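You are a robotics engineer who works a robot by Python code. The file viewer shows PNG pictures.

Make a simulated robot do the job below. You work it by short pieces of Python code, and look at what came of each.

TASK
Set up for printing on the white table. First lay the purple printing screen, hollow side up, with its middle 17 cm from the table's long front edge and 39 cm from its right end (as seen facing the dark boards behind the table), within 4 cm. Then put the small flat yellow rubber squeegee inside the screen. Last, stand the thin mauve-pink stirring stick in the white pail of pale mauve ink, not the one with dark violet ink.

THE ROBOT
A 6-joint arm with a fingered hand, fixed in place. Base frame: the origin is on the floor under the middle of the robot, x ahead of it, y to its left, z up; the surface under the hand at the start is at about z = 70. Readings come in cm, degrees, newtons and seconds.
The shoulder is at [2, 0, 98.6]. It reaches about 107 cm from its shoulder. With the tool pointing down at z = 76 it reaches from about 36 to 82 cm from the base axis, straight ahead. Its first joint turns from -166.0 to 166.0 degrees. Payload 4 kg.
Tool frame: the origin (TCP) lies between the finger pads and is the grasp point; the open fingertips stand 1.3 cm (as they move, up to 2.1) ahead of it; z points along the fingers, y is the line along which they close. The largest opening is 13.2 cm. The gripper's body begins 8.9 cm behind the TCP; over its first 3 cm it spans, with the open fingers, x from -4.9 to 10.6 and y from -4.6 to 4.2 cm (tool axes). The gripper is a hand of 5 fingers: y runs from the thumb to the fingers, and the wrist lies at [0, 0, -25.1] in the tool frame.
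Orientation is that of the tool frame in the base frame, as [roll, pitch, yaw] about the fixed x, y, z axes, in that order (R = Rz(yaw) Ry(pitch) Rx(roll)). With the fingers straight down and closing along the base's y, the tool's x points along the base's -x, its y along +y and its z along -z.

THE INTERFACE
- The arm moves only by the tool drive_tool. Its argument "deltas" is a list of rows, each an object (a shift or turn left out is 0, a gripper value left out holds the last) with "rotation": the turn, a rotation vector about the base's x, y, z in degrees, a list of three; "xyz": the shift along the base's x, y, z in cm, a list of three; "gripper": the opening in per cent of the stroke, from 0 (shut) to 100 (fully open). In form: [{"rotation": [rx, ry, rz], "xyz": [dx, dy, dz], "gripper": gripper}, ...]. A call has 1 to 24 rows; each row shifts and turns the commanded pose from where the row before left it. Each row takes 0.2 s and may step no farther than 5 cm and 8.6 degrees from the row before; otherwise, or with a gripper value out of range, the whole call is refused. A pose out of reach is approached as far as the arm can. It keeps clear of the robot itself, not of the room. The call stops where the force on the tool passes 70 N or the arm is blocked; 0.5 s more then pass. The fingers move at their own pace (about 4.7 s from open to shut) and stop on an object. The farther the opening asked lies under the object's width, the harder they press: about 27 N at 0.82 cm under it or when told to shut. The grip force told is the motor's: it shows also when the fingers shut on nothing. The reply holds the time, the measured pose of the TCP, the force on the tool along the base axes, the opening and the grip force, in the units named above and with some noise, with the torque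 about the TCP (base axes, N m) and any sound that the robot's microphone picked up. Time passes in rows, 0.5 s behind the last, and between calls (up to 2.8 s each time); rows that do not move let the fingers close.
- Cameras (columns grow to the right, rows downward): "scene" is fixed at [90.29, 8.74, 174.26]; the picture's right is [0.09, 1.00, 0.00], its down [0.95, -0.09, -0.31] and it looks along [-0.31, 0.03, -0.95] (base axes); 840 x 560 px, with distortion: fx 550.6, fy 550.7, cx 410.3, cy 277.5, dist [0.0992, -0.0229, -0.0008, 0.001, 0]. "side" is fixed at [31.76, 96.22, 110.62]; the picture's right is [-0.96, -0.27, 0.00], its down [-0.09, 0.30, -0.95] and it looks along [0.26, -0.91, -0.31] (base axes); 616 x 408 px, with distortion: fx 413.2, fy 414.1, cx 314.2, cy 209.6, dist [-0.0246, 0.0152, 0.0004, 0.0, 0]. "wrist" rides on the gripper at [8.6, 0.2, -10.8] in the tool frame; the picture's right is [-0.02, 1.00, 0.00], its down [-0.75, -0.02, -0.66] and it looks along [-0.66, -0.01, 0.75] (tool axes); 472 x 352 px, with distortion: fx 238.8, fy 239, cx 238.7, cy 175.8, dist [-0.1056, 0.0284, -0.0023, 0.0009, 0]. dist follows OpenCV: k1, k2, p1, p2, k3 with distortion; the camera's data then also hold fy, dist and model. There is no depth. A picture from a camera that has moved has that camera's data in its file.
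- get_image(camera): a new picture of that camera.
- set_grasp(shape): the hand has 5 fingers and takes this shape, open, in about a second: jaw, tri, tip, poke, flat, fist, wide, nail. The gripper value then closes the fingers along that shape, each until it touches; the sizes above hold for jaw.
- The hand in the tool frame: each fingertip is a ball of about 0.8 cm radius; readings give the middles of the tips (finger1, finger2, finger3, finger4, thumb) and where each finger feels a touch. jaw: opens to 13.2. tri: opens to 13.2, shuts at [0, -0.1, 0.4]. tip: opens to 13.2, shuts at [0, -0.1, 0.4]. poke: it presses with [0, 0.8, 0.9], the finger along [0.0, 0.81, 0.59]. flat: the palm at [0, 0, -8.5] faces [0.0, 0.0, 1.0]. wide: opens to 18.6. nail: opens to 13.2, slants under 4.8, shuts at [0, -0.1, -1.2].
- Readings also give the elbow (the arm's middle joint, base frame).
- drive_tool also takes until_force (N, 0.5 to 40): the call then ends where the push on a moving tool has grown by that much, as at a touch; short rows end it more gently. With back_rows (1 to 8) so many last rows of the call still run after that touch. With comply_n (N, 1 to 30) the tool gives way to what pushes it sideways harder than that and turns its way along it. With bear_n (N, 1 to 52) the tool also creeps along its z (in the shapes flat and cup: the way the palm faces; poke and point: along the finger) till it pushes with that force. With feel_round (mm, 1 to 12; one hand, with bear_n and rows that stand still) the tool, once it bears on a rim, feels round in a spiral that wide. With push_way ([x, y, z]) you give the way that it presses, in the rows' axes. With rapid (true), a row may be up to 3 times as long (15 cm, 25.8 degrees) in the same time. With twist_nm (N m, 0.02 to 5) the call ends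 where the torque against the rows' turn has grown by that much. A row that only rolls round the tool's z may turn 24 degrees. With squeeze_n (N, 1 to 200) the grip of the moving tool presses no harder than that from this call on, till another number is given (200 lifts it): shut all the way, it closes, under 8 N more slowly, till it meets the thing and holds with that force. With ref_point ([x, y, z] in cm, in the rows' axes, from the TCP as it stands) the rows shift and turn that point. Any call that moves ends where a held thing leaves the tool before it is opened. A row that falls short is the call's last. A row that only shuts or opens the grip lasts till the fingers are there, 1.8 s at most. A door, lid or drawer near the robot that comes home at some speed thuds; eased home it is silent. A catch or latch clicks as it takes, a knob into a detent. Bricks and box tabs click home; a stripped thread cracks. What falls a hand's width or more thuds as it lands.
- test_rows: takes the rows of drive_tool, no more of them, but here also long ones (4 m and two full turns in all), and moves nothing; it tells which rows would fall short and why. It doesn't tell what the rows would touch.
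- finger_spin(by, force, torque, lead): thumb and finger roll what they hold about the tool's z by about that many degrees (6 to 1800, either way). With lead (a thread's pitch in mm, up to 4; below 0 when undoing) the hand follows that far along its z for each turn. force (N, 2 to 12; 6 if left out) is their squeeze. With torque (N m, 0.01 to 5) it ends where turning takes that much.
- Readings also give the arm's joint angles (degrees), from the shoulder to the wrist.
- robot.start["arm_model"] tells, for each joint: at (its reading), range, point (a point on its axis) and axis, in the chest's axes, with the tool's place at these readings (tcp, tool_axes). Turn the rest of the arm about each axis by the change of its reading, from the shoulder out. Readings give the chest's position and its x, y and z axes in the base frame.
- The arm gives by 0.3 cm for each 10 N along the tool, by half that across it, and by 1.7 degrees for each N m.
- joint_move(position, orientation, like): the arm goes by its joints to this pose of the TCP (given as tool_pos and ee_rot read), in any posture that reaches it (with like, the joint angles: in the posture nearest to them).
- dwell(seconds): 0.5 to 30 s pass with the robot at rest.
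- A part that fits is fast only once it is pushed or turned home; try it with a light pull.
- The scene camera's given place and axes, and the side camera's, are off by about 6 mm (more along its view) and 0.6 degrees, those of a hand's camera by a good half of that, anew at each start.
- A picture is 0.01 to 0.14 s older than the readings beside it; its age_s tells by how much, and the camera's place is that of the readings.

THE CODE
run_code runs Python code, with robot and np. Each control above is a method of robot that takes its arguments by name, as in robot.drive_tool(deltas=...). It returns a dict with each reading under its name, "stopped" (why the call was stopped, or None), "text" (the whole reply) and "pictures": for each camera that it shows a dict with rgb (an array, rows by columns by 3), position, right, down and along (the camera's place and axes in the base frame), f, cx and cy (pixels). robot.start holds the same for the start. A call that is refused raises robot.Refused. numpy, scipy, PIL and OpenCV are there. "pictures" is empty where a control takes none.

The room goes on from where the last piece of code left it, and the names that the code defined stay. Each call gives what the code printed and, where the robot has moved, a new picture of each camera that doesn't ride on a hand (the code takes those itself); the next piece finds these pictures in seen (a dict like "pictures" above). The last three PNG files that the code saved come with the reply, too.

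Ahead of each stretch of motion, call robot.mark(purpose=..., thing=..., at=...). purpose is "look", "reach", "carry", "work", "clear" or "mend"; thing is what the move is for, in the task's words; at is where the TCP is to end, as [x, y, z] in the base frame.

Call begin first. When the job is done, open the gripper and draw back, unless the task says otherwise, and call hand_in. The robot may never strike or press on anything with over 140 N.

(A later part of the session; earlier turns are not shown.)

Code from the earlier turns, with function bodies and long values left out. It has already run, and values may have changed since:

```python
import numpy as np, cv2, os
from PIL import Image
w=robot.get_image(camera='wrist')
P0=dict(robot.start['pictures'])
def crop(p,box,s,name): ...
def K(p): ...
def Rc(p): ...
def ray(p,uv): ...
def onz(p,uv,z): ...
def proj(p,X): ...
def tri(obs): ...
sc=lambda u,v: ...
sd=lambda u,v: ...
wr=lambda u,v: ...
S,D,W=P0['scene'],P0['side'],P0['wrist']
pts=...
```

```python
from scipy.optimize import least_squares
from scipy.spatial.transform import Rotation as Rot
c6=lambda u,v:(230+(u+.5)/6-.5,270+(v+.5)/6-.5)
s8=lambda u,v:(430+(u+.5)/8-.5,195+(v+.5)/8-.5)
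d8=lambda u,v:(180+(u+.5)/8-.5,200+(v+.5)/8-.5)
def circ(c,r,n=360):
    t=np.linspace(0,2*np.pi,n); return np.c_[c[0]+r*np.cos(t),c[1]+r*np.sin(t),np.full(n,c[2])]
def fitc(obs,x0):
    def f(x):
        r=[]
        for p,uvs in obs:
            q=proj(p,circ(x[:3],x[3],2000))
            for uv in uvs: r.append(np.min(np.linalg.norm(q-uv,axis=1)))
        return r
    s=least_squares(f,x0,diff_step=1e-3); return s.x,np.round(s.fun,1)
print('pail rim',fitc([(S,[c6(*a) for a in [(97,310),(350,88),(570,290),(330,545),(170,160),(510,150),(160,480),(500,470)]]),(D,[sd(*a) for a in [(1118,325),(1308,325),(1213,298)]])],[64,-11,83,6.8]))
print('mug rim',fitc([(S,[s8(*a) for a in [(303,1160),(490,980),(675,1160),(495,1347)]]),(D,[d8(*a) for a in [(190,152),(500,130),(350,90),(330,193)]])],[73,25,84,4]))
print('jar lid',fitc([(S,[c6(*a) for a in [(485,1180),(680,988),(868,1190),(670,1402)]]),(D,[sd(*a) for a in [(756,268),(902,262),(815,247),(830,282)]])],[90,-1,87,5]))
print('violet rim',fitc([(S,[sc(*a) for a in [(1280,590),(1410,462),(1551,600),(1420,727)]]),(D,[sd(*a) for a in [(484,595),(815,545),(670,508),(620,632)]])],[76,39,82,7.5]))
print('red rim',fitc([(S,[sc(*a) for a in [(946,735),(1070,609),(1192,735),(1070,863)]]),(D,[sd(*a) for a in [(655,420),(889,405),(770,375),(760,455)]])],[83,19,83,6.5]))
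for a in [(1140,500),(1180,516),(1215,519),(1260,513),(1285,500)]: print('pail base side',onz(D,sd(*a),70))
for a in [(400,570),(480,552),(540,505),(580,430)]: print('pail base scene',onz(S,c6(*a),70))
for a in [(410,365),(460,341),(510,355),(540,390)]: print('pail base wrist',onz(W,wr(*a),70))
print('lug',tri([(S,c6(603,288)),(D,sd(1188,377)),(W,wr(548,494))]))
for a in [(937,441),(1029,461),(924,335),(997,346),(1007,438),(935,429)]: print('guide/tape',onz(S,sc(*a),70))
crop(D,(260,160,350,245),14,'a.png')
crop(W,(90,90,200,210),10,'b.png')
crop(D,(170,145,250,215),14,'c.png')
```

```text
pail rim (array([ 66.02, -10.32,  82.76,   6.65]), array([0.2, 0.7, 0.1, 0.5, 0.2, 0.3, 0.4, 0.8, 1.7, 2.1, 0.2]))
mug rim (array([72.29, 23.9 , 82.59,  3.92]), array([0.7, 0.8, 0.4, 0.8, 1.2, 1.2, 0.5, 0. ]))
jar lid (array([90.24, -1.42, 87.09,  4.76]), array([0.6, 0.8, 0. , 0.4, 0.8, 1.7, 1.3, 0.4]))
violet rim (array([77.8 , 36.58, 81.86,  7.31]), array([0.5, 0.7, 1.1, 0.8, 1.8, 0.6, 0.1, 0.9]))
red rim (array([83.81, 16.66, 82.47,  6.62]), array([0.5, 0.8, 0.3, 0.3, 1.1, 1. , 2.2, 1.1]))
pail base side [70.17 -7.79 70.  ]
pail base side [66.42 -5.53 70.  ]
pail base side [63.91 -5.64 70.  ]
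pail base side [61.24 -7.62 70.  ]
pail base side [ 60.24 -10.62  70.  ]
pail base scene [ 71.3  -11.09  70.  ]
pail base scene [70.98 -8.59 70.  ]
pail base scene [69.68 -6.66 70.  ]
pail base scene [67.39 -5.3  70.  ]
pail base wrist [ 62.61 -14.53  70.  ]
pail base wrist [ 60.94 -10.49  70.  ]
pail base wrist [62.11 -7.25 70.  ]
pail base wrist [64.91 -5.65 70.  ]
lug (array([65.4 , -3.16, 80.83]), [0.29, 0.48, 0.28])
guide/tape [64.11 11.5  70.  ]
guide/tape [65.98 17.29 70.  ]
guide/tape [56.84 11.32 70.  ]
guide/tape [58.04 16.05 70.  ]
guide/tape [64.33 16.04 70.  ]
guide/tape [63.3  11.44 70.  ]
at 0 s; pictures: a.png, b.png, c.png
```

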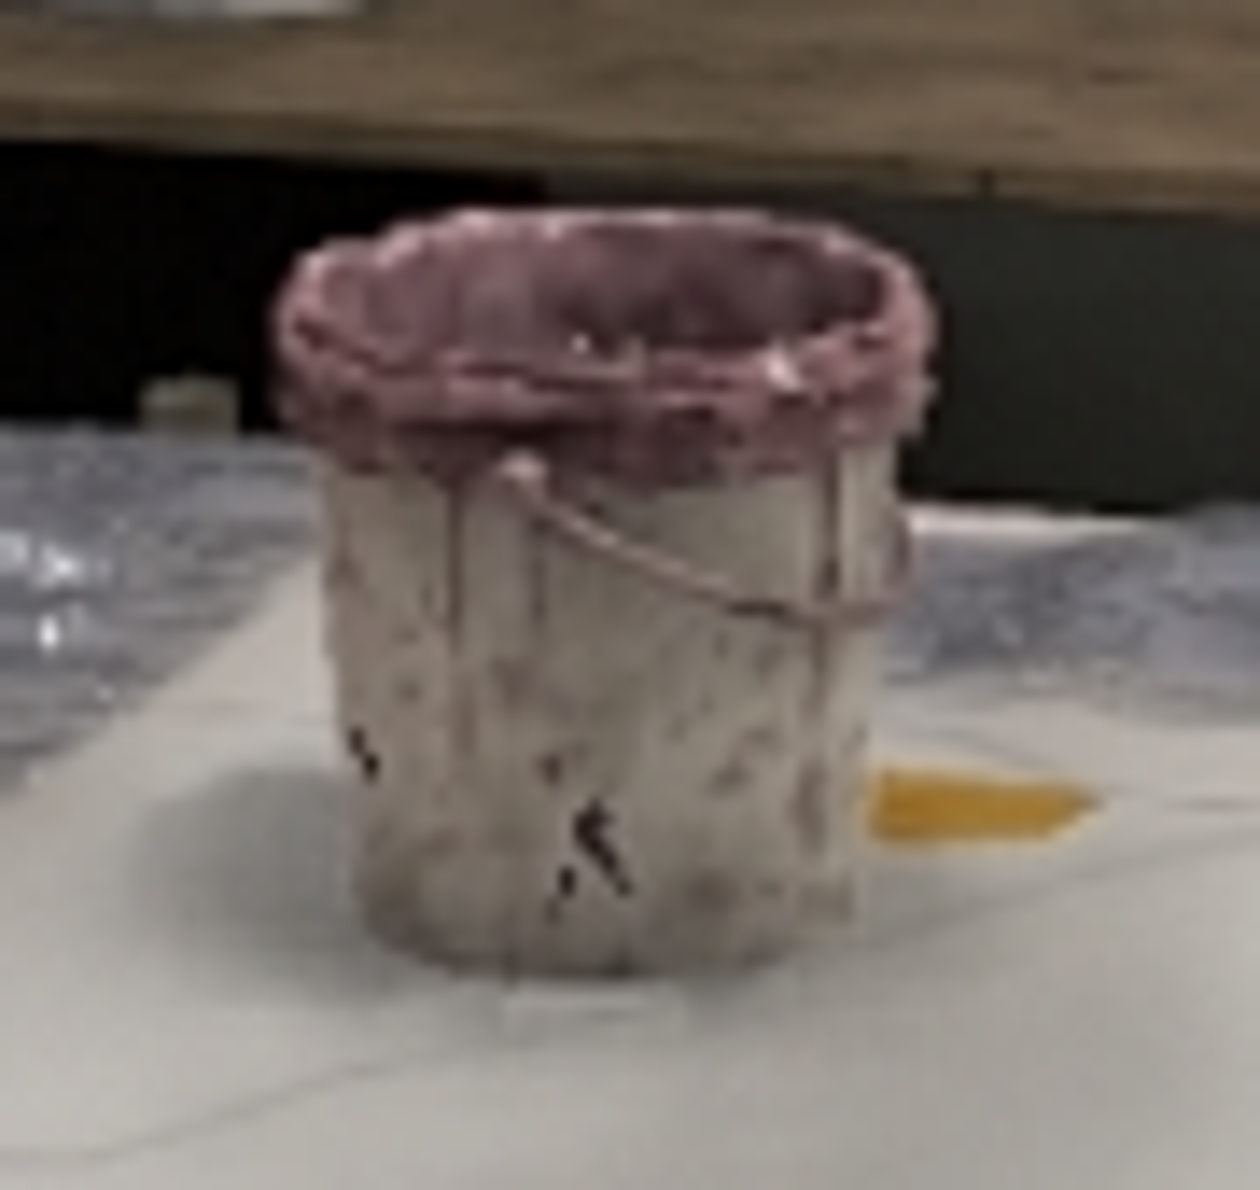

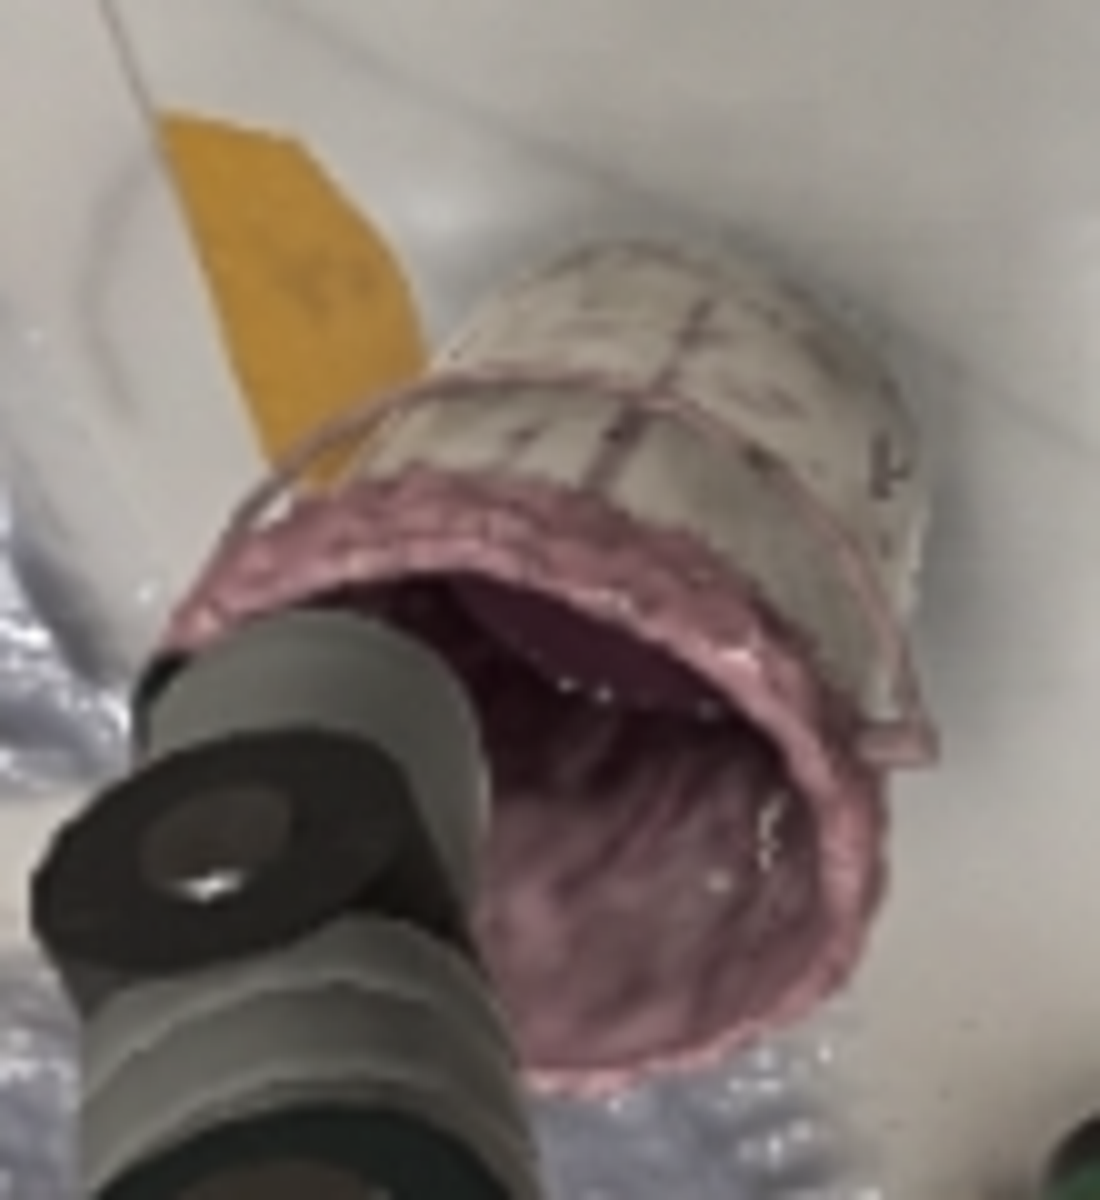

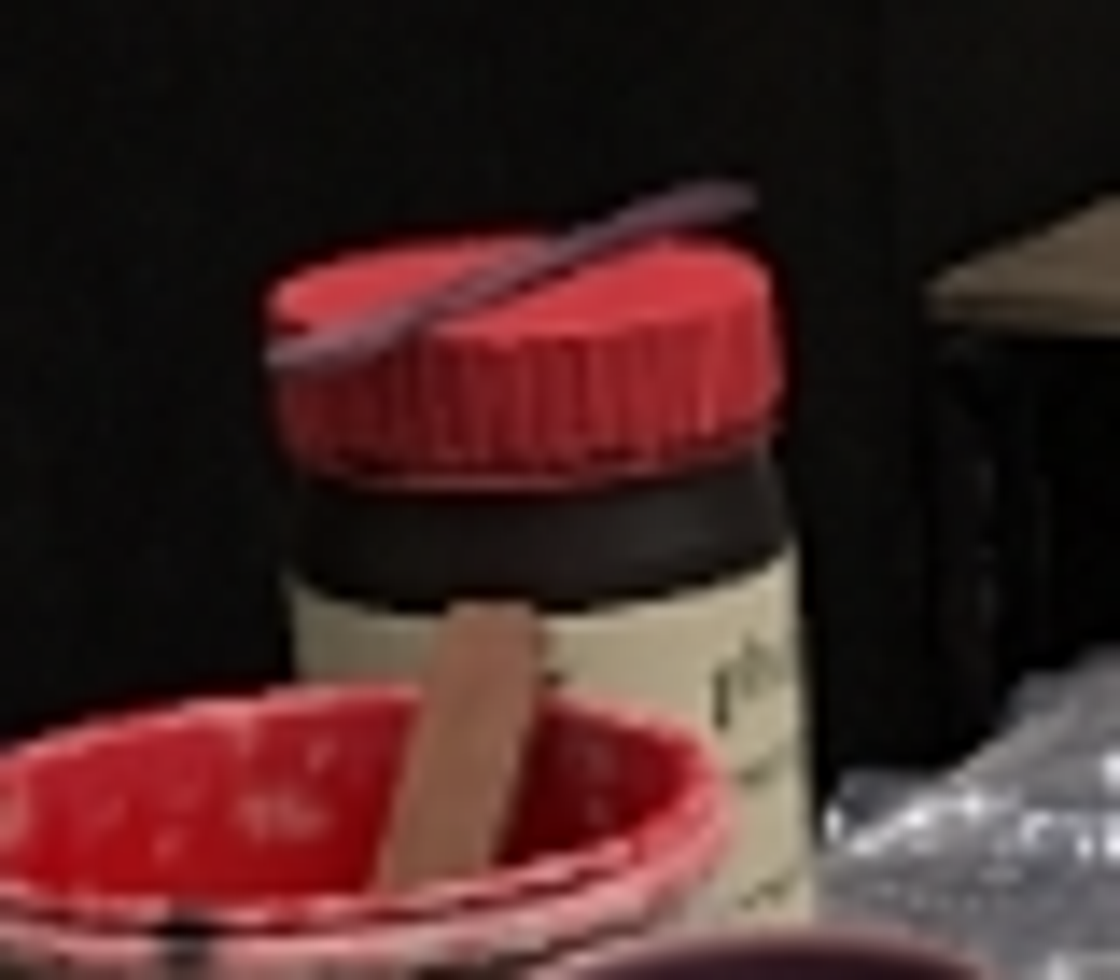

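```python
def avg(cam,n=6):
    ps=[robot.get_image(camera=cam)['pictures'][cam] for _ in range(n)]
    p=dict(ps[0]); p['rgb']=np.mean([q['rgb'].astype(float) for q in ps],0).round().astype(np.uint8)
    for k in ('position','right','down','along'): p[k]=np.mean([q[k] for q in ps],0)
    return p
S,D,W=avg('scene'),avg('side'),avg('wrist')
for k,v in {'m1':(s8(342,393),d8(1150,682),wr(1016,176)),'m2':(s8(580,402),None,wr(1107,197)),'m3':(s8(575,768),d8(708,708),wr(1048,339)),'m4':(s8(328,755),d8(822,605),wr(961,326))}.items():
    print(k,tri([(p,uv) for p,uv in zip((S,D,W),v) if uv]))
for z in (70,70.4,70.8,72.75): print(z,(proj(D,[45.8,36.41,z])[0]+.5-[180,200])*8,(proj(D,[67.35,33.18,z])[0]+.5-[180,200])*8)
print('leg',onz(D,sd(1470,1108),0))
crop(S,(300,90,450,200),10,'a.png')
crop(D,(305,10,425,135),10,'b.png')
crop(W,(270,0,472,160),8,'c.png')
def Rt(r): return Rot.from_euler('xyz',r['ee_rot'],degrees=True).as_matrix()
r0=robot.start
tips=np.array(r0['tool_pos'])+np.array(r0['fingertips'])@Rt(r0).T
print((proj(S,tips)+.5-[300,90])*10);print((proj(D,tips)+.5-[305,10])*10);print((proj(W,tips)+.5-[270,0])*8)
```

```text
m1 (array([50.46, 24.75, 70.77]), [0.26, 0.22, 0.36])
m2 (array([51.58, 30.43, 71.37]), [0.37, 0.37])
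m3 (array([60.69, 29.18, 70.91]), [0.2, 0.39, 0.36])
m4 (array([59.83, 23.18, 70.86]), [0.25, 0.31, 0.36])
70 [1212.39  992.2 ] [374.67 777.29]
70.4 [1212.64  976.09] [373.55 762.57]
70.8 [1212.88  959.92] [372.42 747.8 ]
72.75 [1214.08  880.24] [366.89 675.1 ]
leg [ 48.07 -35.58  -0.  ]
[[1235.54  415.62]
 [1246.78  548.7 ]
 [1263.69  704.47]
 [1279.7   847.2 ]
 [ 223.1   703.54]]
[[ 616.97 1054.18]
 [ 503.52 1049.61]
 [ 375.75 1048.04]
 [ 262.67 1047.98]
 [ 568.45  983.24]]
[[  946.78   837.61]
 [  825.56  1136.84]
 [  714.34  1406.39]
 [  631.01  1600.11]
 [-1234.47  1328.59]]
at 0 s; pictures: a.png, b.png, c.png
```

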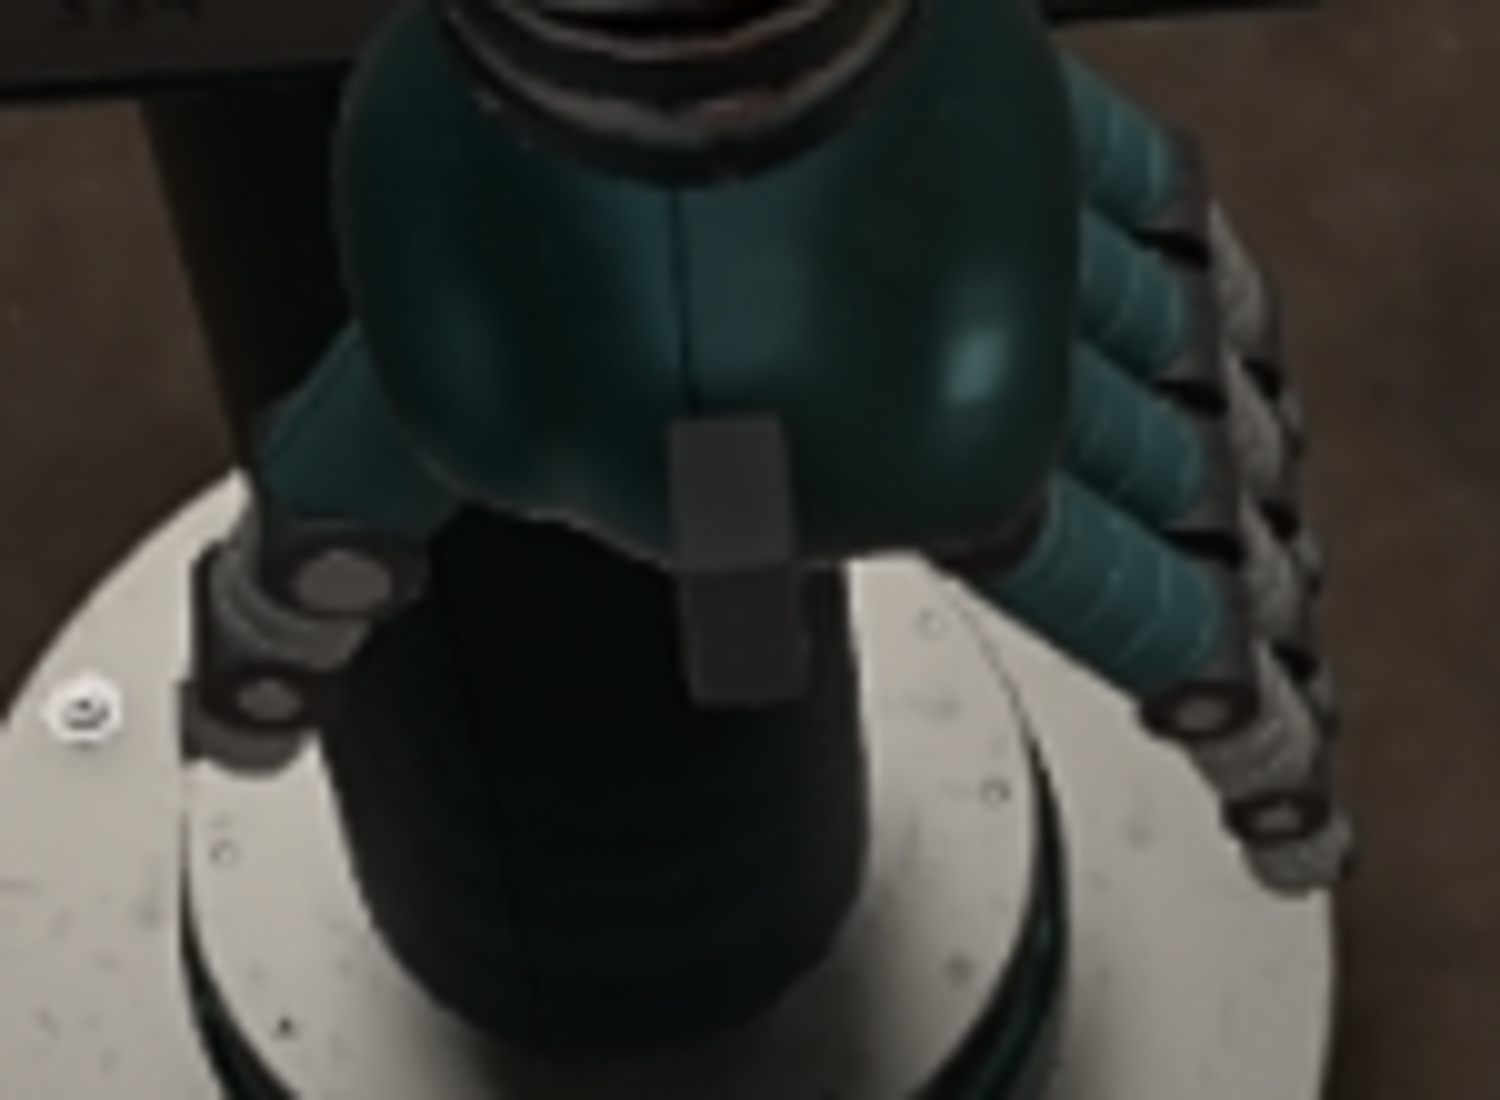

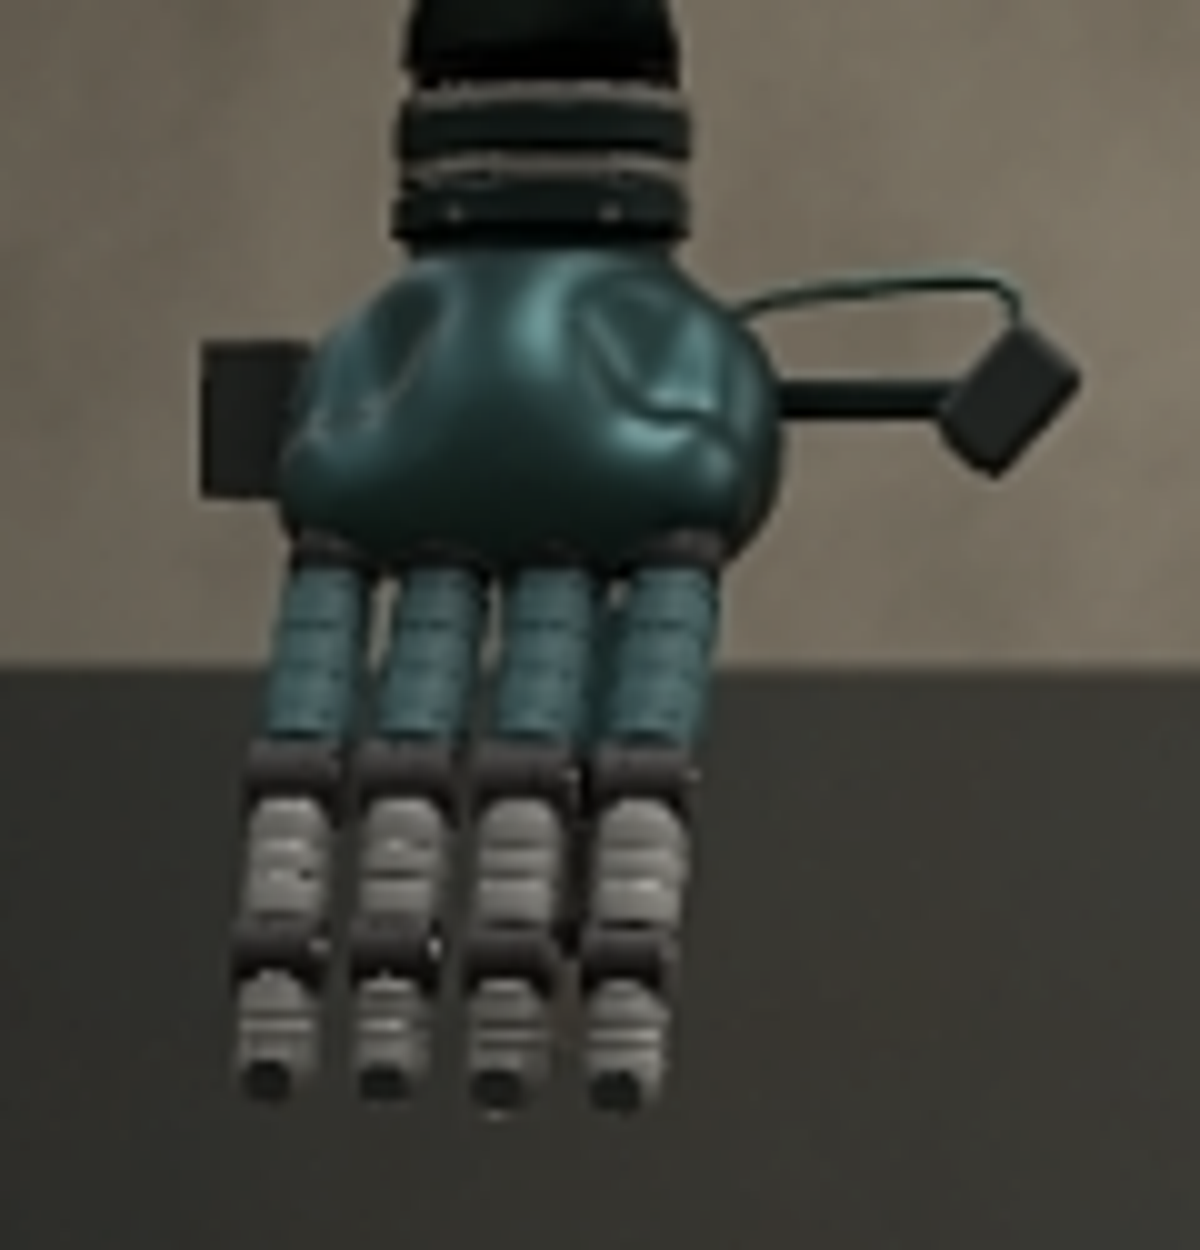

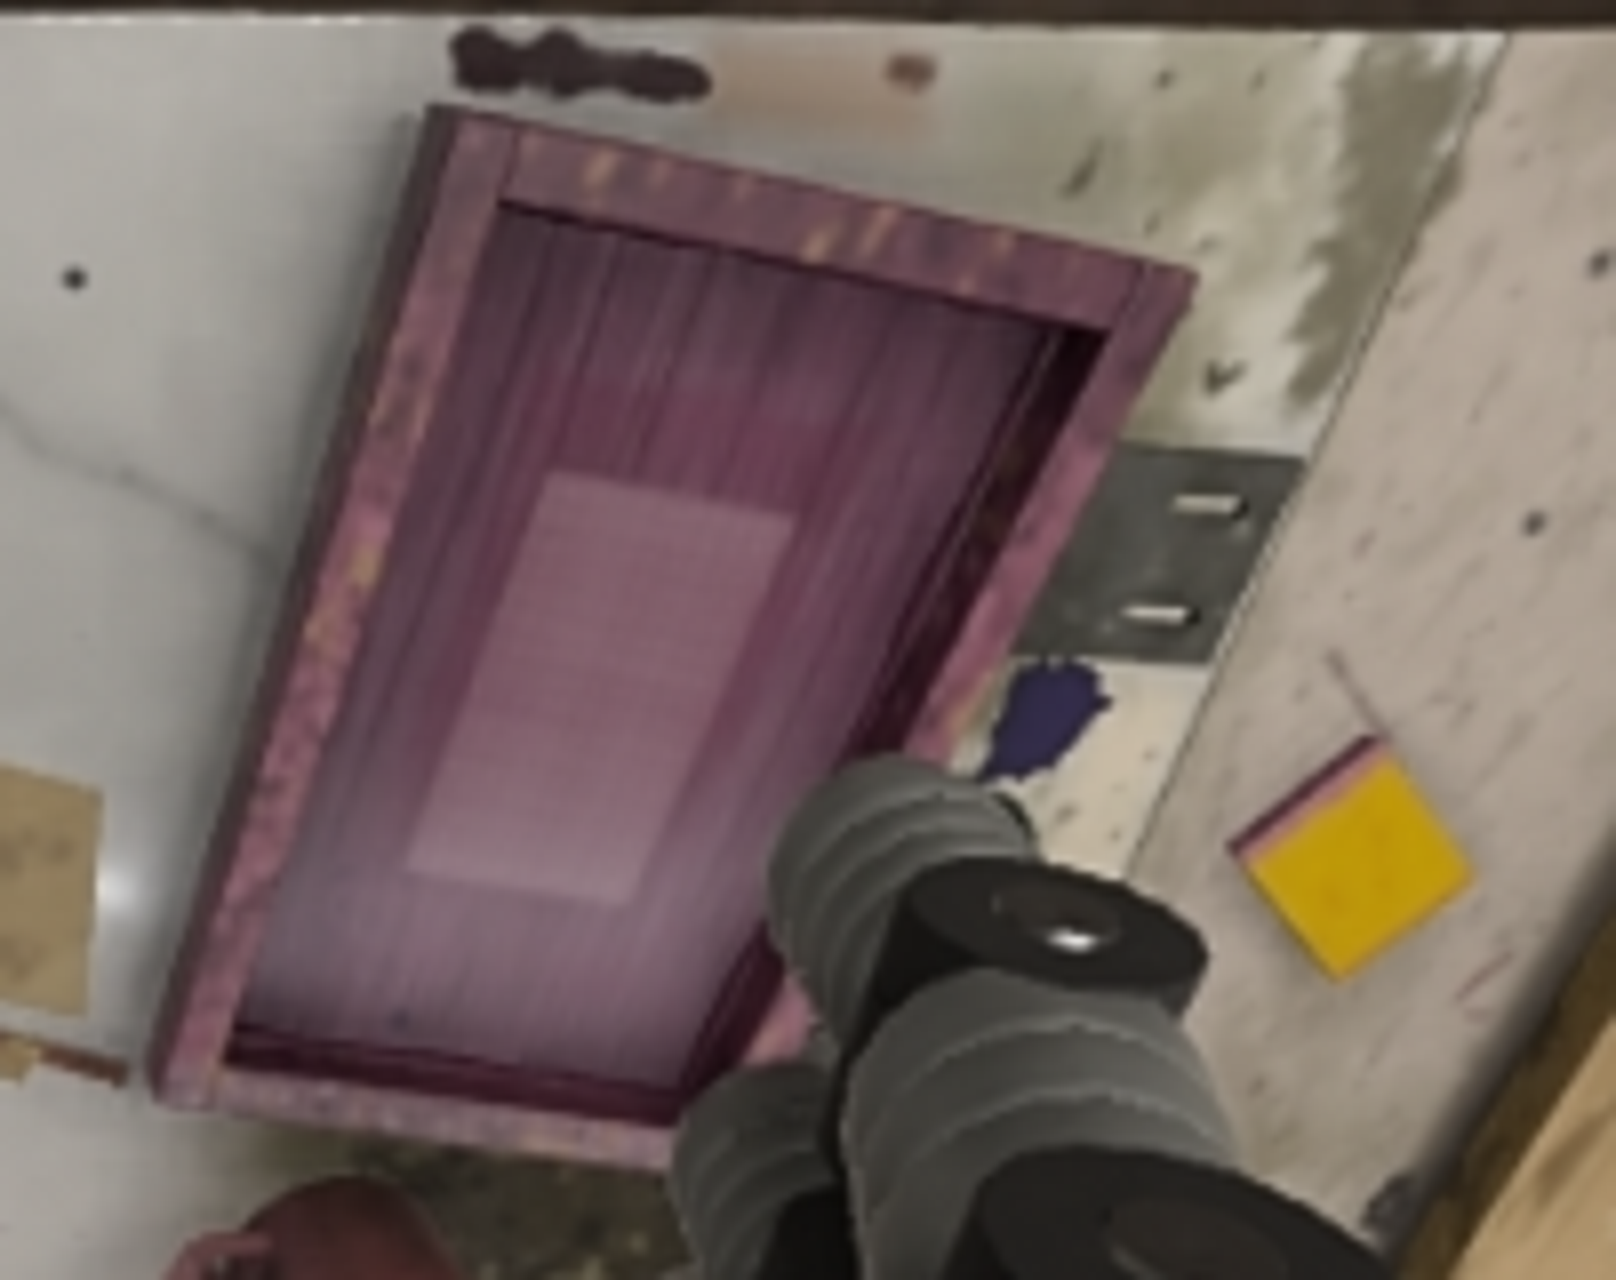

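```python
from scipy.interpolate import PchipInterpolator, CubicSpline
from scipy.spatial.transform import Slerp
Rdown=np.diag([-1.,1,-1])
def Rz(a): return Rot.from_euler('z',a,degrees=True).as_matrix()
def Ry(a): return Rot.from_euler('y',a,degrees=True).as_matrix()
def Rx(a): return Rot.from_euler('x',a,degrees=True).as_matrix()
cmd={'p':np.array([47.97,7.4,103.63]),'R':Rdown.copy()}
def path(wps,n,ease=True,start=None):
    st=start or (cmd['p'],cmd['R'])
    Ps=np.array([st[0]]+[w[0] for w in wps],float); Rs=Rot.from_matrix([st[1]]+[w[1] for w in wps])
    d=[max(np.hypot(np.linalg.norm(Ps[i+1]-Ps[i]),0.5*np.degrees((Rs[i+1]*Rs[i].inv()).magnitude())),1e-3) for i in range(len(wps))]
    s=np.r_[0,np.cumsum(d)]/sum(d); s[-1]=1
    t=(np.arange(n)+.5)/n
    v=np.sin(np.pi/2*np.minimum(1,np.minimum(t,1-t)/0.3)) if ease else np.ones(n)
    u=np.clip(np.cumsum(v)/v.sum(),0,1)
    return list(zip(PchipInterpolator(s,Ps)(u),Slerp(s,Rs)(u).as_matrix()))
def rows(poses,g=None):
    p,R=cmd['p'],cmd['R'];out=[]
    for i,(q,Q) in enumerate(poses):
        r={'xyz':[float(a) for a in q-p],'rotation':[float(a) for a in Rot.from_matrix(Q@R.T).as_rotvec(degrees=True)]}
        gi=g[i] if isinstance(g,(list,np.ndarray)) else g
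        if gi is not None: r['gripper']=float(gi)
        out.append(r);p,R=q,Q
    return out
def go(poses,g=None,**kw):
    rs=rows(poses,g); r=robot.drive_tool(deltas=rs,**kw)
    if r['stopped']: cmd['p'],cmd['R']=np.array(r['tool_pos'],float),Rt(r)
    else: cmd['p'],cmd['R']=np.array(poses[-1][0]),poses[-1][1]
    print(r['text']); print('cmd',cmd['p']); return r
def hold(n): return [(cmd['p'].copy(),cmd['R'].copy())]*n
Rs0=Rz(-8.6)@Rdown
ps=path([([54.5,29,90],Rz(-7)@Rdown),([56.5,34.2,81],Rs0),([56.5,34.2,77],Rs0)],17)
print(robot.test_rows(deltas=rows(ps))['text'])
robot.mark(purpose='reach',thing='purple printing screen',at=[56.5,34.2,72.6])
r=go(ps,28)
W1=avg('wrist',4); r1=r
crop(W1,(0,0,472,352),3,'a.png')
```

```text
every row is in reach
fingertips at the last pose, as now bent (base frame): [[54.1, 42.0, 76.5], [56.4, 41.7, 76.5], [58.8, 41.3, 76.5], [61.0, 41.0, 76.5], [55.3, 26.7, 76.7]]
t: 3.8
tool_pos: [56.38, 34.09, 76.94]
ee_rot: [-179.7, 0.1, 171.2]
force: [1.1, -0.4, -1.9]
wrist_torque: [-0.04, 0.01, 0.0]
grip_width: 3.61
grip_force: 0.1
shape: jaw
fingertips: [[3.55, 2.6, 0.53], [1.19, 2.57, 0.43], [-1.18, 2.63, 0.53], [-3.51, 2.56, 0.5], [-0.05, -2.78, 0.28]]
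joint angles: [-32.3, 48.9, 0.0, 87.9, 0.3, 43.2, -49.3]
elbow: [33.26, 19.98, 125.59]
joints allow a turn about the tool's z of: [220.0, -120.0]
chest position: [-0.05, -0.03, 98.56]
chest axes: [[1.0, 0.0, 0.0], [0.0, 1.0, 0.0], [0.0, 0.0, 1.0]]
cmd [56.5 34.2 77. ]
at 4 s; pictures: scene, side, a.png
```

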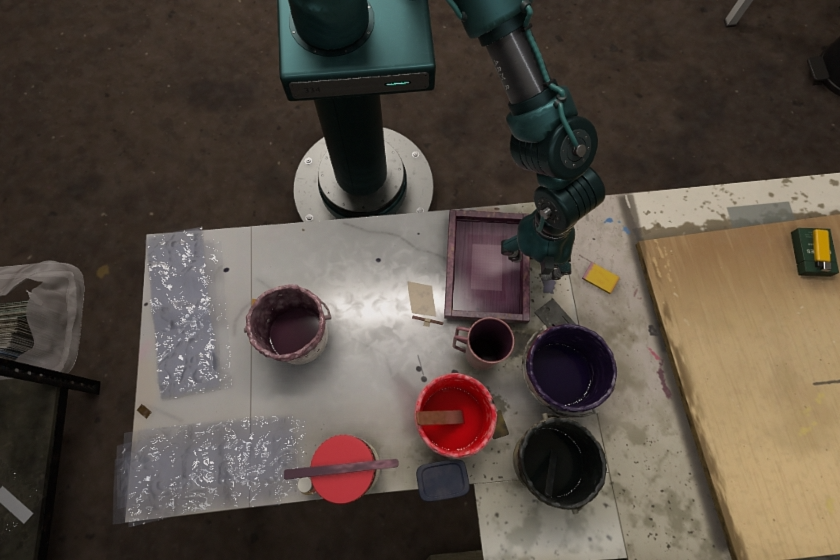

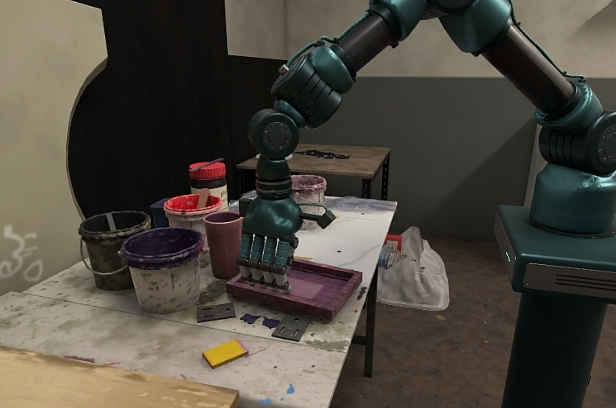

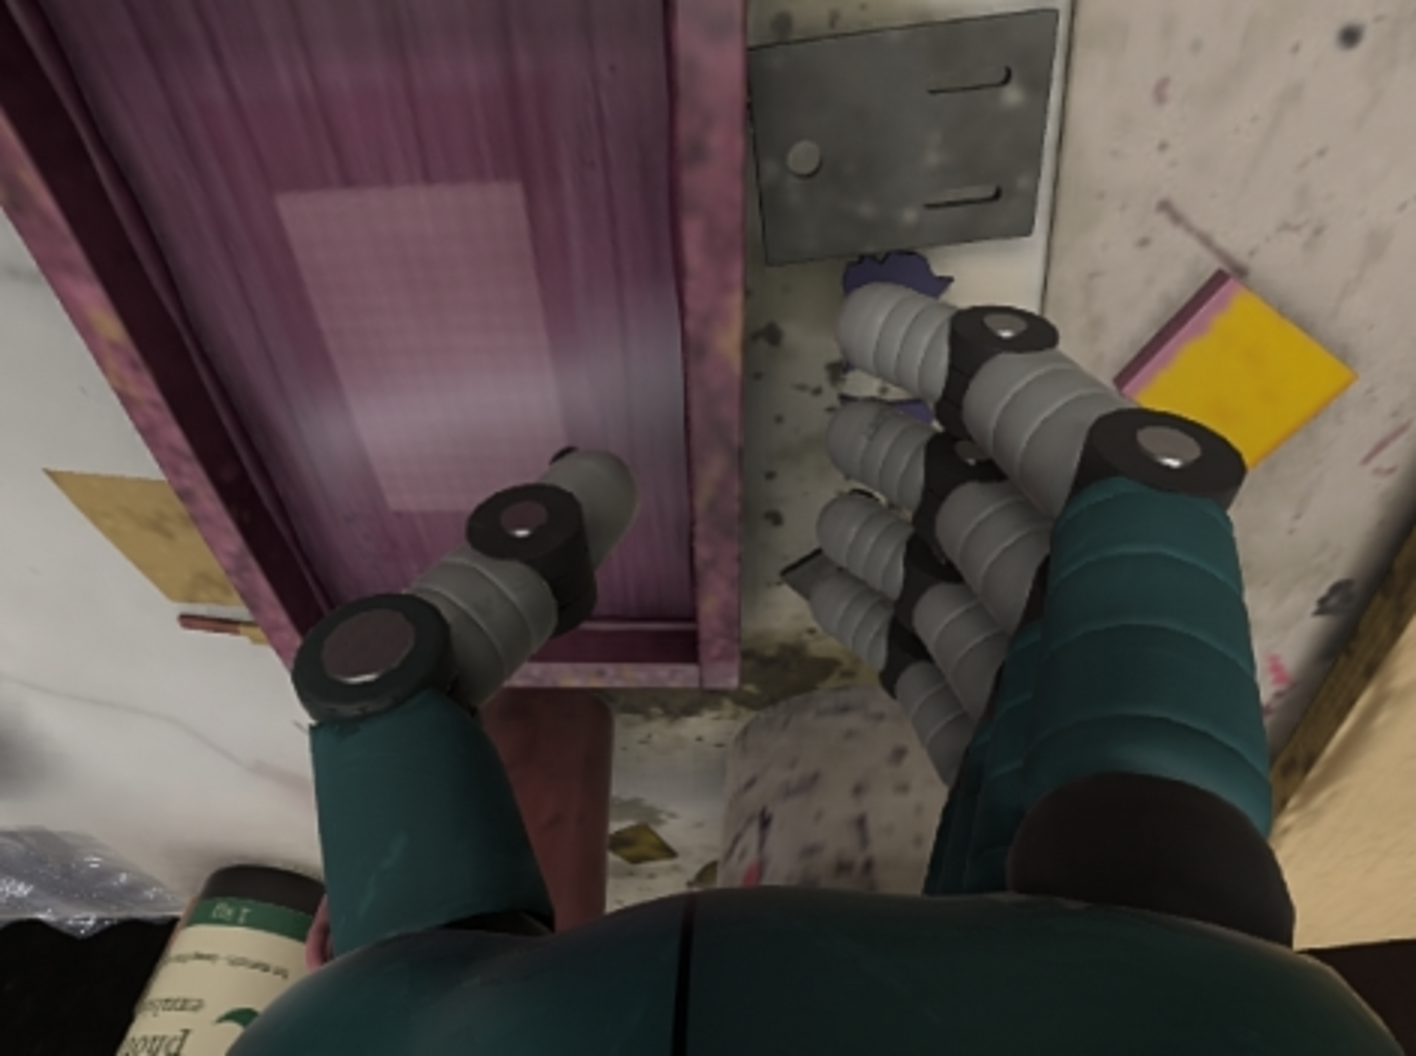

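```python
def tool(r,X): return (np.array(X)-np.array(r['tool_pos']))@Rt(r)
for a in [(674,10),(745,10),(688,400),(742,400),(698,662),(739,688)]:
    X=onz(W1,wr(*a),72.8); print(a,X,tool(r1,X))
w8=lambda u,v:(270+(u+.5)/8-.5,(v+.5)/8-.5)
for k,v in {'m1':(w8(548,470),wr(274,193)),'m2':(w8(795,517),wr(521,181)),'m4':(w8(405,868),wr(393,510)),'dot':(w8(1534,522),wr(1350,36)),'sq2':(w8(1475,877),wr(1358,377)),'sq1':(w8(1387,743),wr(1235,279))}.items():
    print(k,tri([(W,v[0]),(W1,v[1])]))
tips=np.array(r1['tool_pos'])+np.array(r1['fingertips'])@Rt(r1).T
print((proj(W1,tips)+.5)*3)
# placement clearances
def rectd(c,yaw,q):
    l=(np.array(q)[:2]-c[:2])@Rz(yaw)[:2,:2]; d=np.abs(l)-[11,8]
    return np.linalg.norm(np.maximum(d,0))+min(max(d),0)
for yaw in (25,30,35,40,45):
  for off in (2.4,2.7):
    c=np.array([59,-1])+off*Rz(yaw)[:2,1]
    print(yaw,off,c,'pail',round(rectd(c,yaw,[66.1,-10.3])-5.35,2),'guide',round(rectd(c,yaw,[64.1,11.5])-.3,2),'minx',round(c[0]-11*np.cos(np.radians(yaw))-8*np.sin(np.radians(yaw)),2))
```

```text
(674, 10) [49.   34.74 72.8 ] [ 7.4  -0.46  4.13]
(745, 10) [49.21 35.96 72.8 ] [7.38 0.77 4.12]
(688, 400) [56.8  33.44 72.8 ] [-0.5  -0.55  4.14]
(742, 400) [57.02 34.72 72.8 ] [-0.53  0.74  4.14]
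(698, 662) [66.67 31.79 72.8 ] [-10.52  -0.68   4.16]
(739, 688) [68.33 32.91 72.8 ] [-11.98   0.69   4.16]
m1 (array([50.8 , 24.57, 70.56]), [0.0, 0.0])
m2 (array([51.74, 30.47, 70.55]), [0.02, 0.02])
m4 (array([60.24, 23.12, 70.68]), [0.06, 0.06])
dot (array([51.92, 49.56, 69.13]), [0.02, 0.02])
sq2 (array([60.34, 52.03, 70.52]), [0.05, 0.05])
sq1 (array([56.74, 47.41, 70.65]), [0.03, 0.03])
[[861.97 299.59]
 [847.52 423.62]
 [838.4  517.96]
 [825.94 596.58]
 [567.7  486.27]]
25 2.4 [57.99  1.18] pail 0.48 guide -1.4 minx 44.64
25 2.7 [57.86  1.45] pail 0.78 guide -1.4 minx 44.51
30 2.4 [57.8   1.08] pail 0.65 guide -0.63 minx 44.27
30 2.7 [57.65  1.34] pail 0.95 guide -0.63 minx 44.12
35 2.4 [57.62  0.97] pail 0.74 guide 0.05 minx 44.02
35 2.7 [57.45  1.21] pail 1.04 guide 0.05 minx 43.85
40 2.4 [57.46  0.84] pail 0.74 guide 0.64 minx 43.89
40 2.7 [57.26  1.07] pail 1.04 guide 0.64 minx 43.7
45 2.4 [57.3  0.7] pail 0.65 guide 1.15 minx 43.87
45 2.7 [57.09  0.91] pail 0.95 guide 1.15 minx 43.66
at 4 s; pictures: none, as the robot has not moved
```

```python
r=go(path([([56.7,34.3,72.2],Rs0)],8),None,until_force=5)
if not r['stopped']:
    r=go(hold(4),0)
W2=avg('wrist',3); r2=r
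crop(W2,(0,0,472,352),3,'a.png')
D2=avg('side',3); crop(D2,(180,200,400,380),6,'b.png')
```

```text
t: 6.6
tool_pos: [56.68, 34.22, 72.53]
ee_rot: [-179.7, 0.2, 171.2]
force: [0.3, -0.1, 1.6]
wrist_torque: [-0.06, -0.01, 0.01]
grip_width: 3.64
grip_force: 0.0
shape: jaw
fingertips: [[3.55, 2.6, 0.53], [1.19, 2.57, 0.43], [-1.18, 2.63, 0.53], [-3.51, 2.56, 0.5], [-0.05, -2.78, 0.28]]
touch: [-, -, -, -, [-0.16, -3.23, 1.4]]
joint angles: [-32.2, 53.0, 0.0, 87.5, 0.4, 39.5, -49.3]
elbow: [34.99, 20.79, 122.71]
joints allow a turn about the tool's z of: [220.0, -120.0]
chest position: [-0.05, -0.03, 98.56]
chest axes: [[1.0, 0.0, 0.0], [0.0, 1.0, 0.0], [0.0, 0.0, 1.0]]
stopped in row 8: the force on the tool changed by as much as was asked; the commanded pose now lies on the row's line, as far along as the tool got
cmd [56.68 34.22 72.53]
at 7 s; pictures: scene, side, a.png, b.png
```

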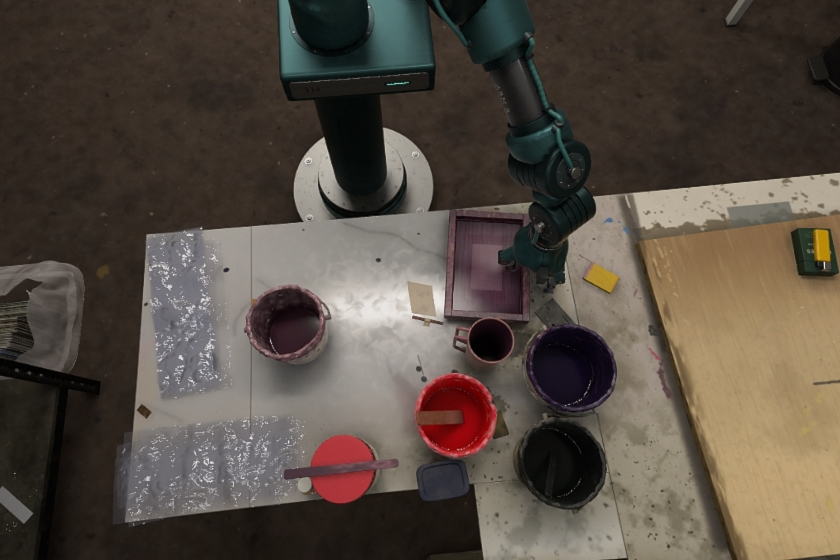

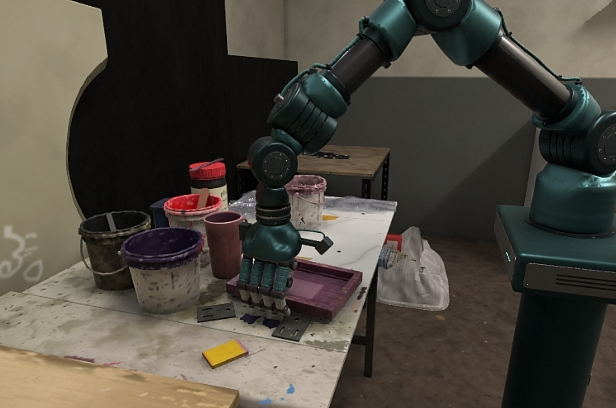

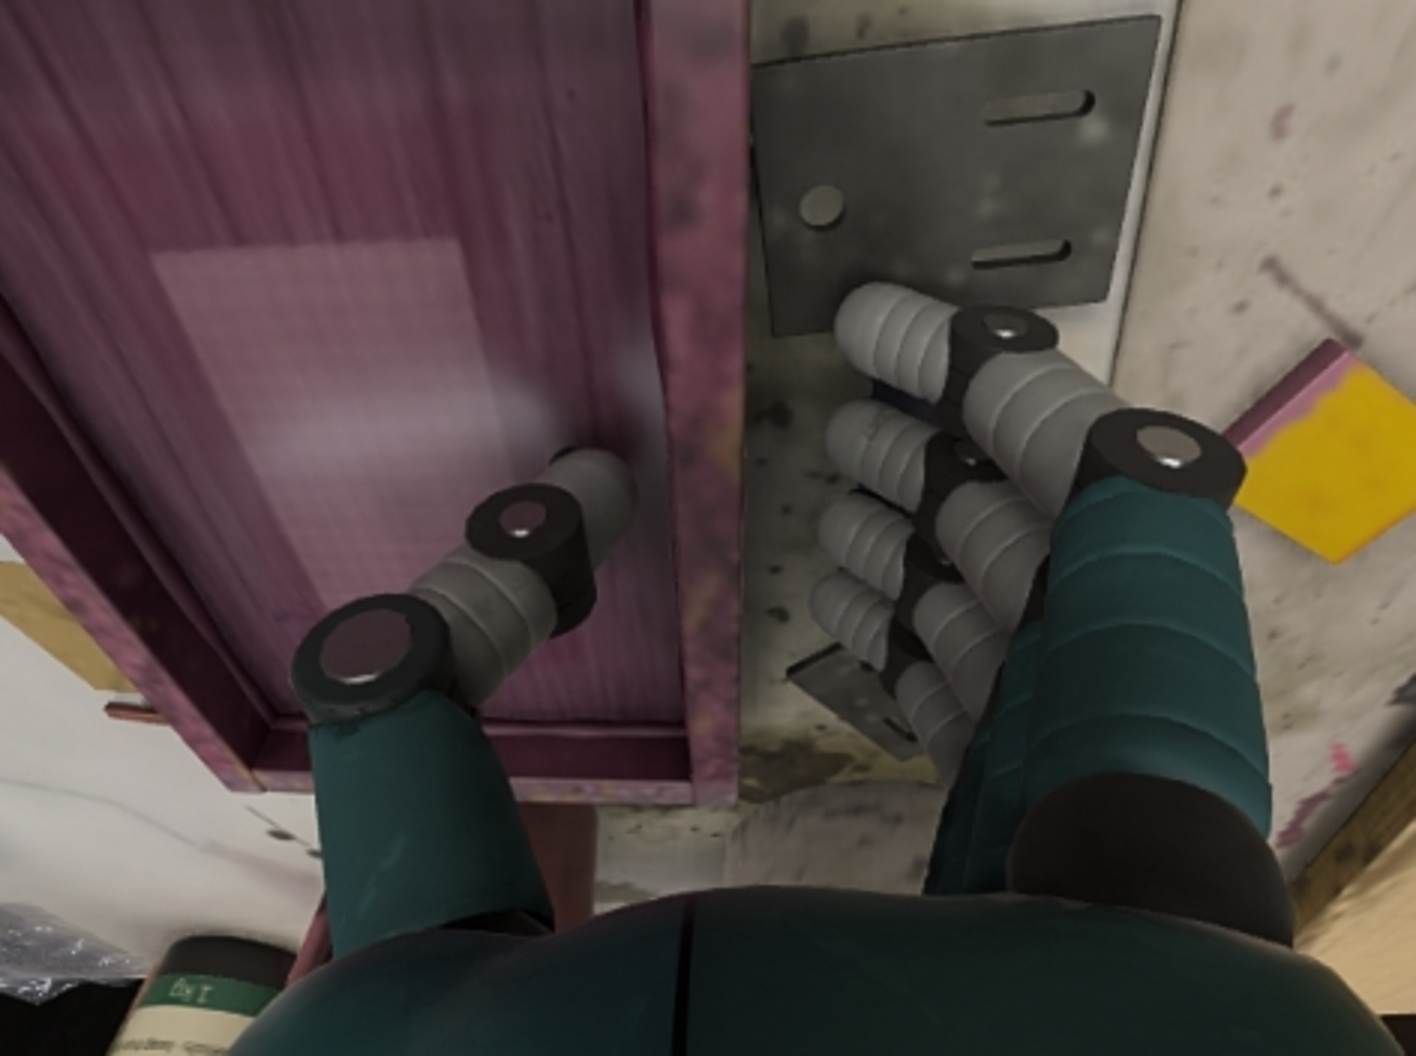

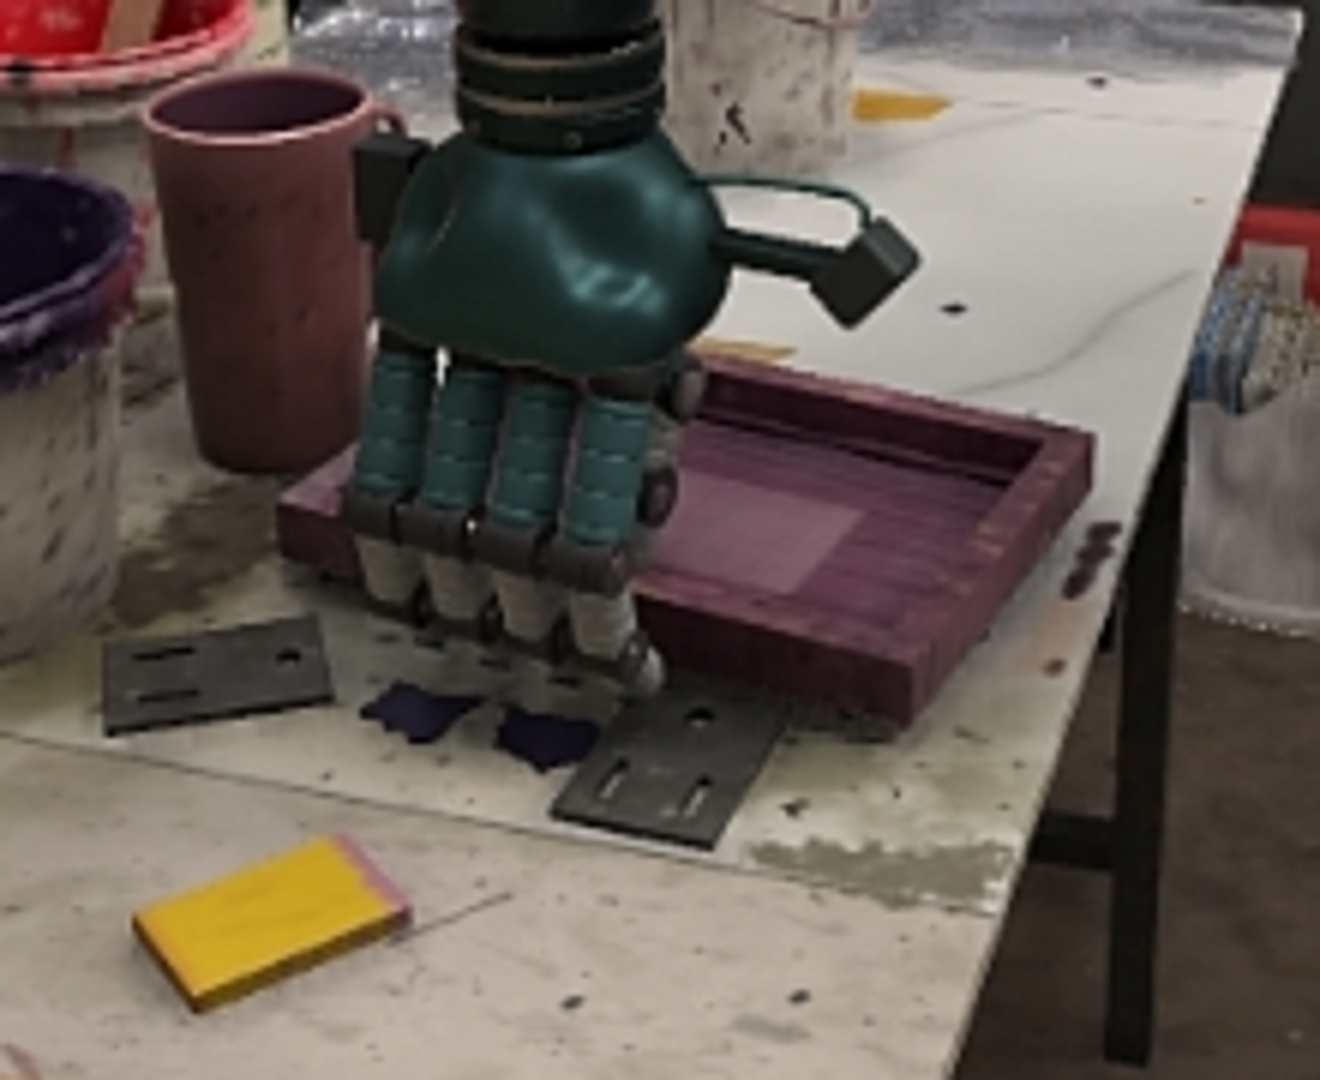

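```python
r=go(hold(3),0)
W3=avg('wrist',3); r3=r
crop(W3,(0,0,472,352),3,'a.png')
D2=avg('side',3); crop(D2,(180,200,400,380),6,'b.png')
```

```text
t: 8.7
tool_pos: [56.67, 34.21, 72.5]
ee_rot: [-179.8, 0.1, 171.2]
force: [-0.7, 0.4, -0.6]
mean force: [-0.19, -0.25, 1.08]
wrist_torque: [0.02, 0.01, 0.0]
grip_width: 0.96
grip_force: 27.2
shape: jaw
fingertips: [[3.59, 0.82, 0.44], [1.18, 0.9, 0.39], [-1.2, 0.92, 0.56], [-3.5, 0.92, 0.56], [0.06, -1.76, 0.25]]
touch: [[3.5, 0.4, 0.55], [1.23, 0.43, 0.55], [-1.03, 0.45, 0.5], [-3.49, 0.39, 0.52], [-0.01, -1.1, 0.25]]
joint angles: [-32.2, 53.0, 0.0, 87.6, 0.2, 39.4, -49.3]
elbow: [34.64, 20.56, 122.71]
joints allow a turn about the tool's z of: [220.0, -120.0]
chest position: [-0.05, -0.03, 98.56]
chest axes: [[1.0, 0.0, 0.0], [0.0, 1.0, 0.0], [0.0, 0.0, 1.0]]
cmd [56.68 34.22 72.53]
at 9 s; pictures: scene, side, a.png, b.png
```

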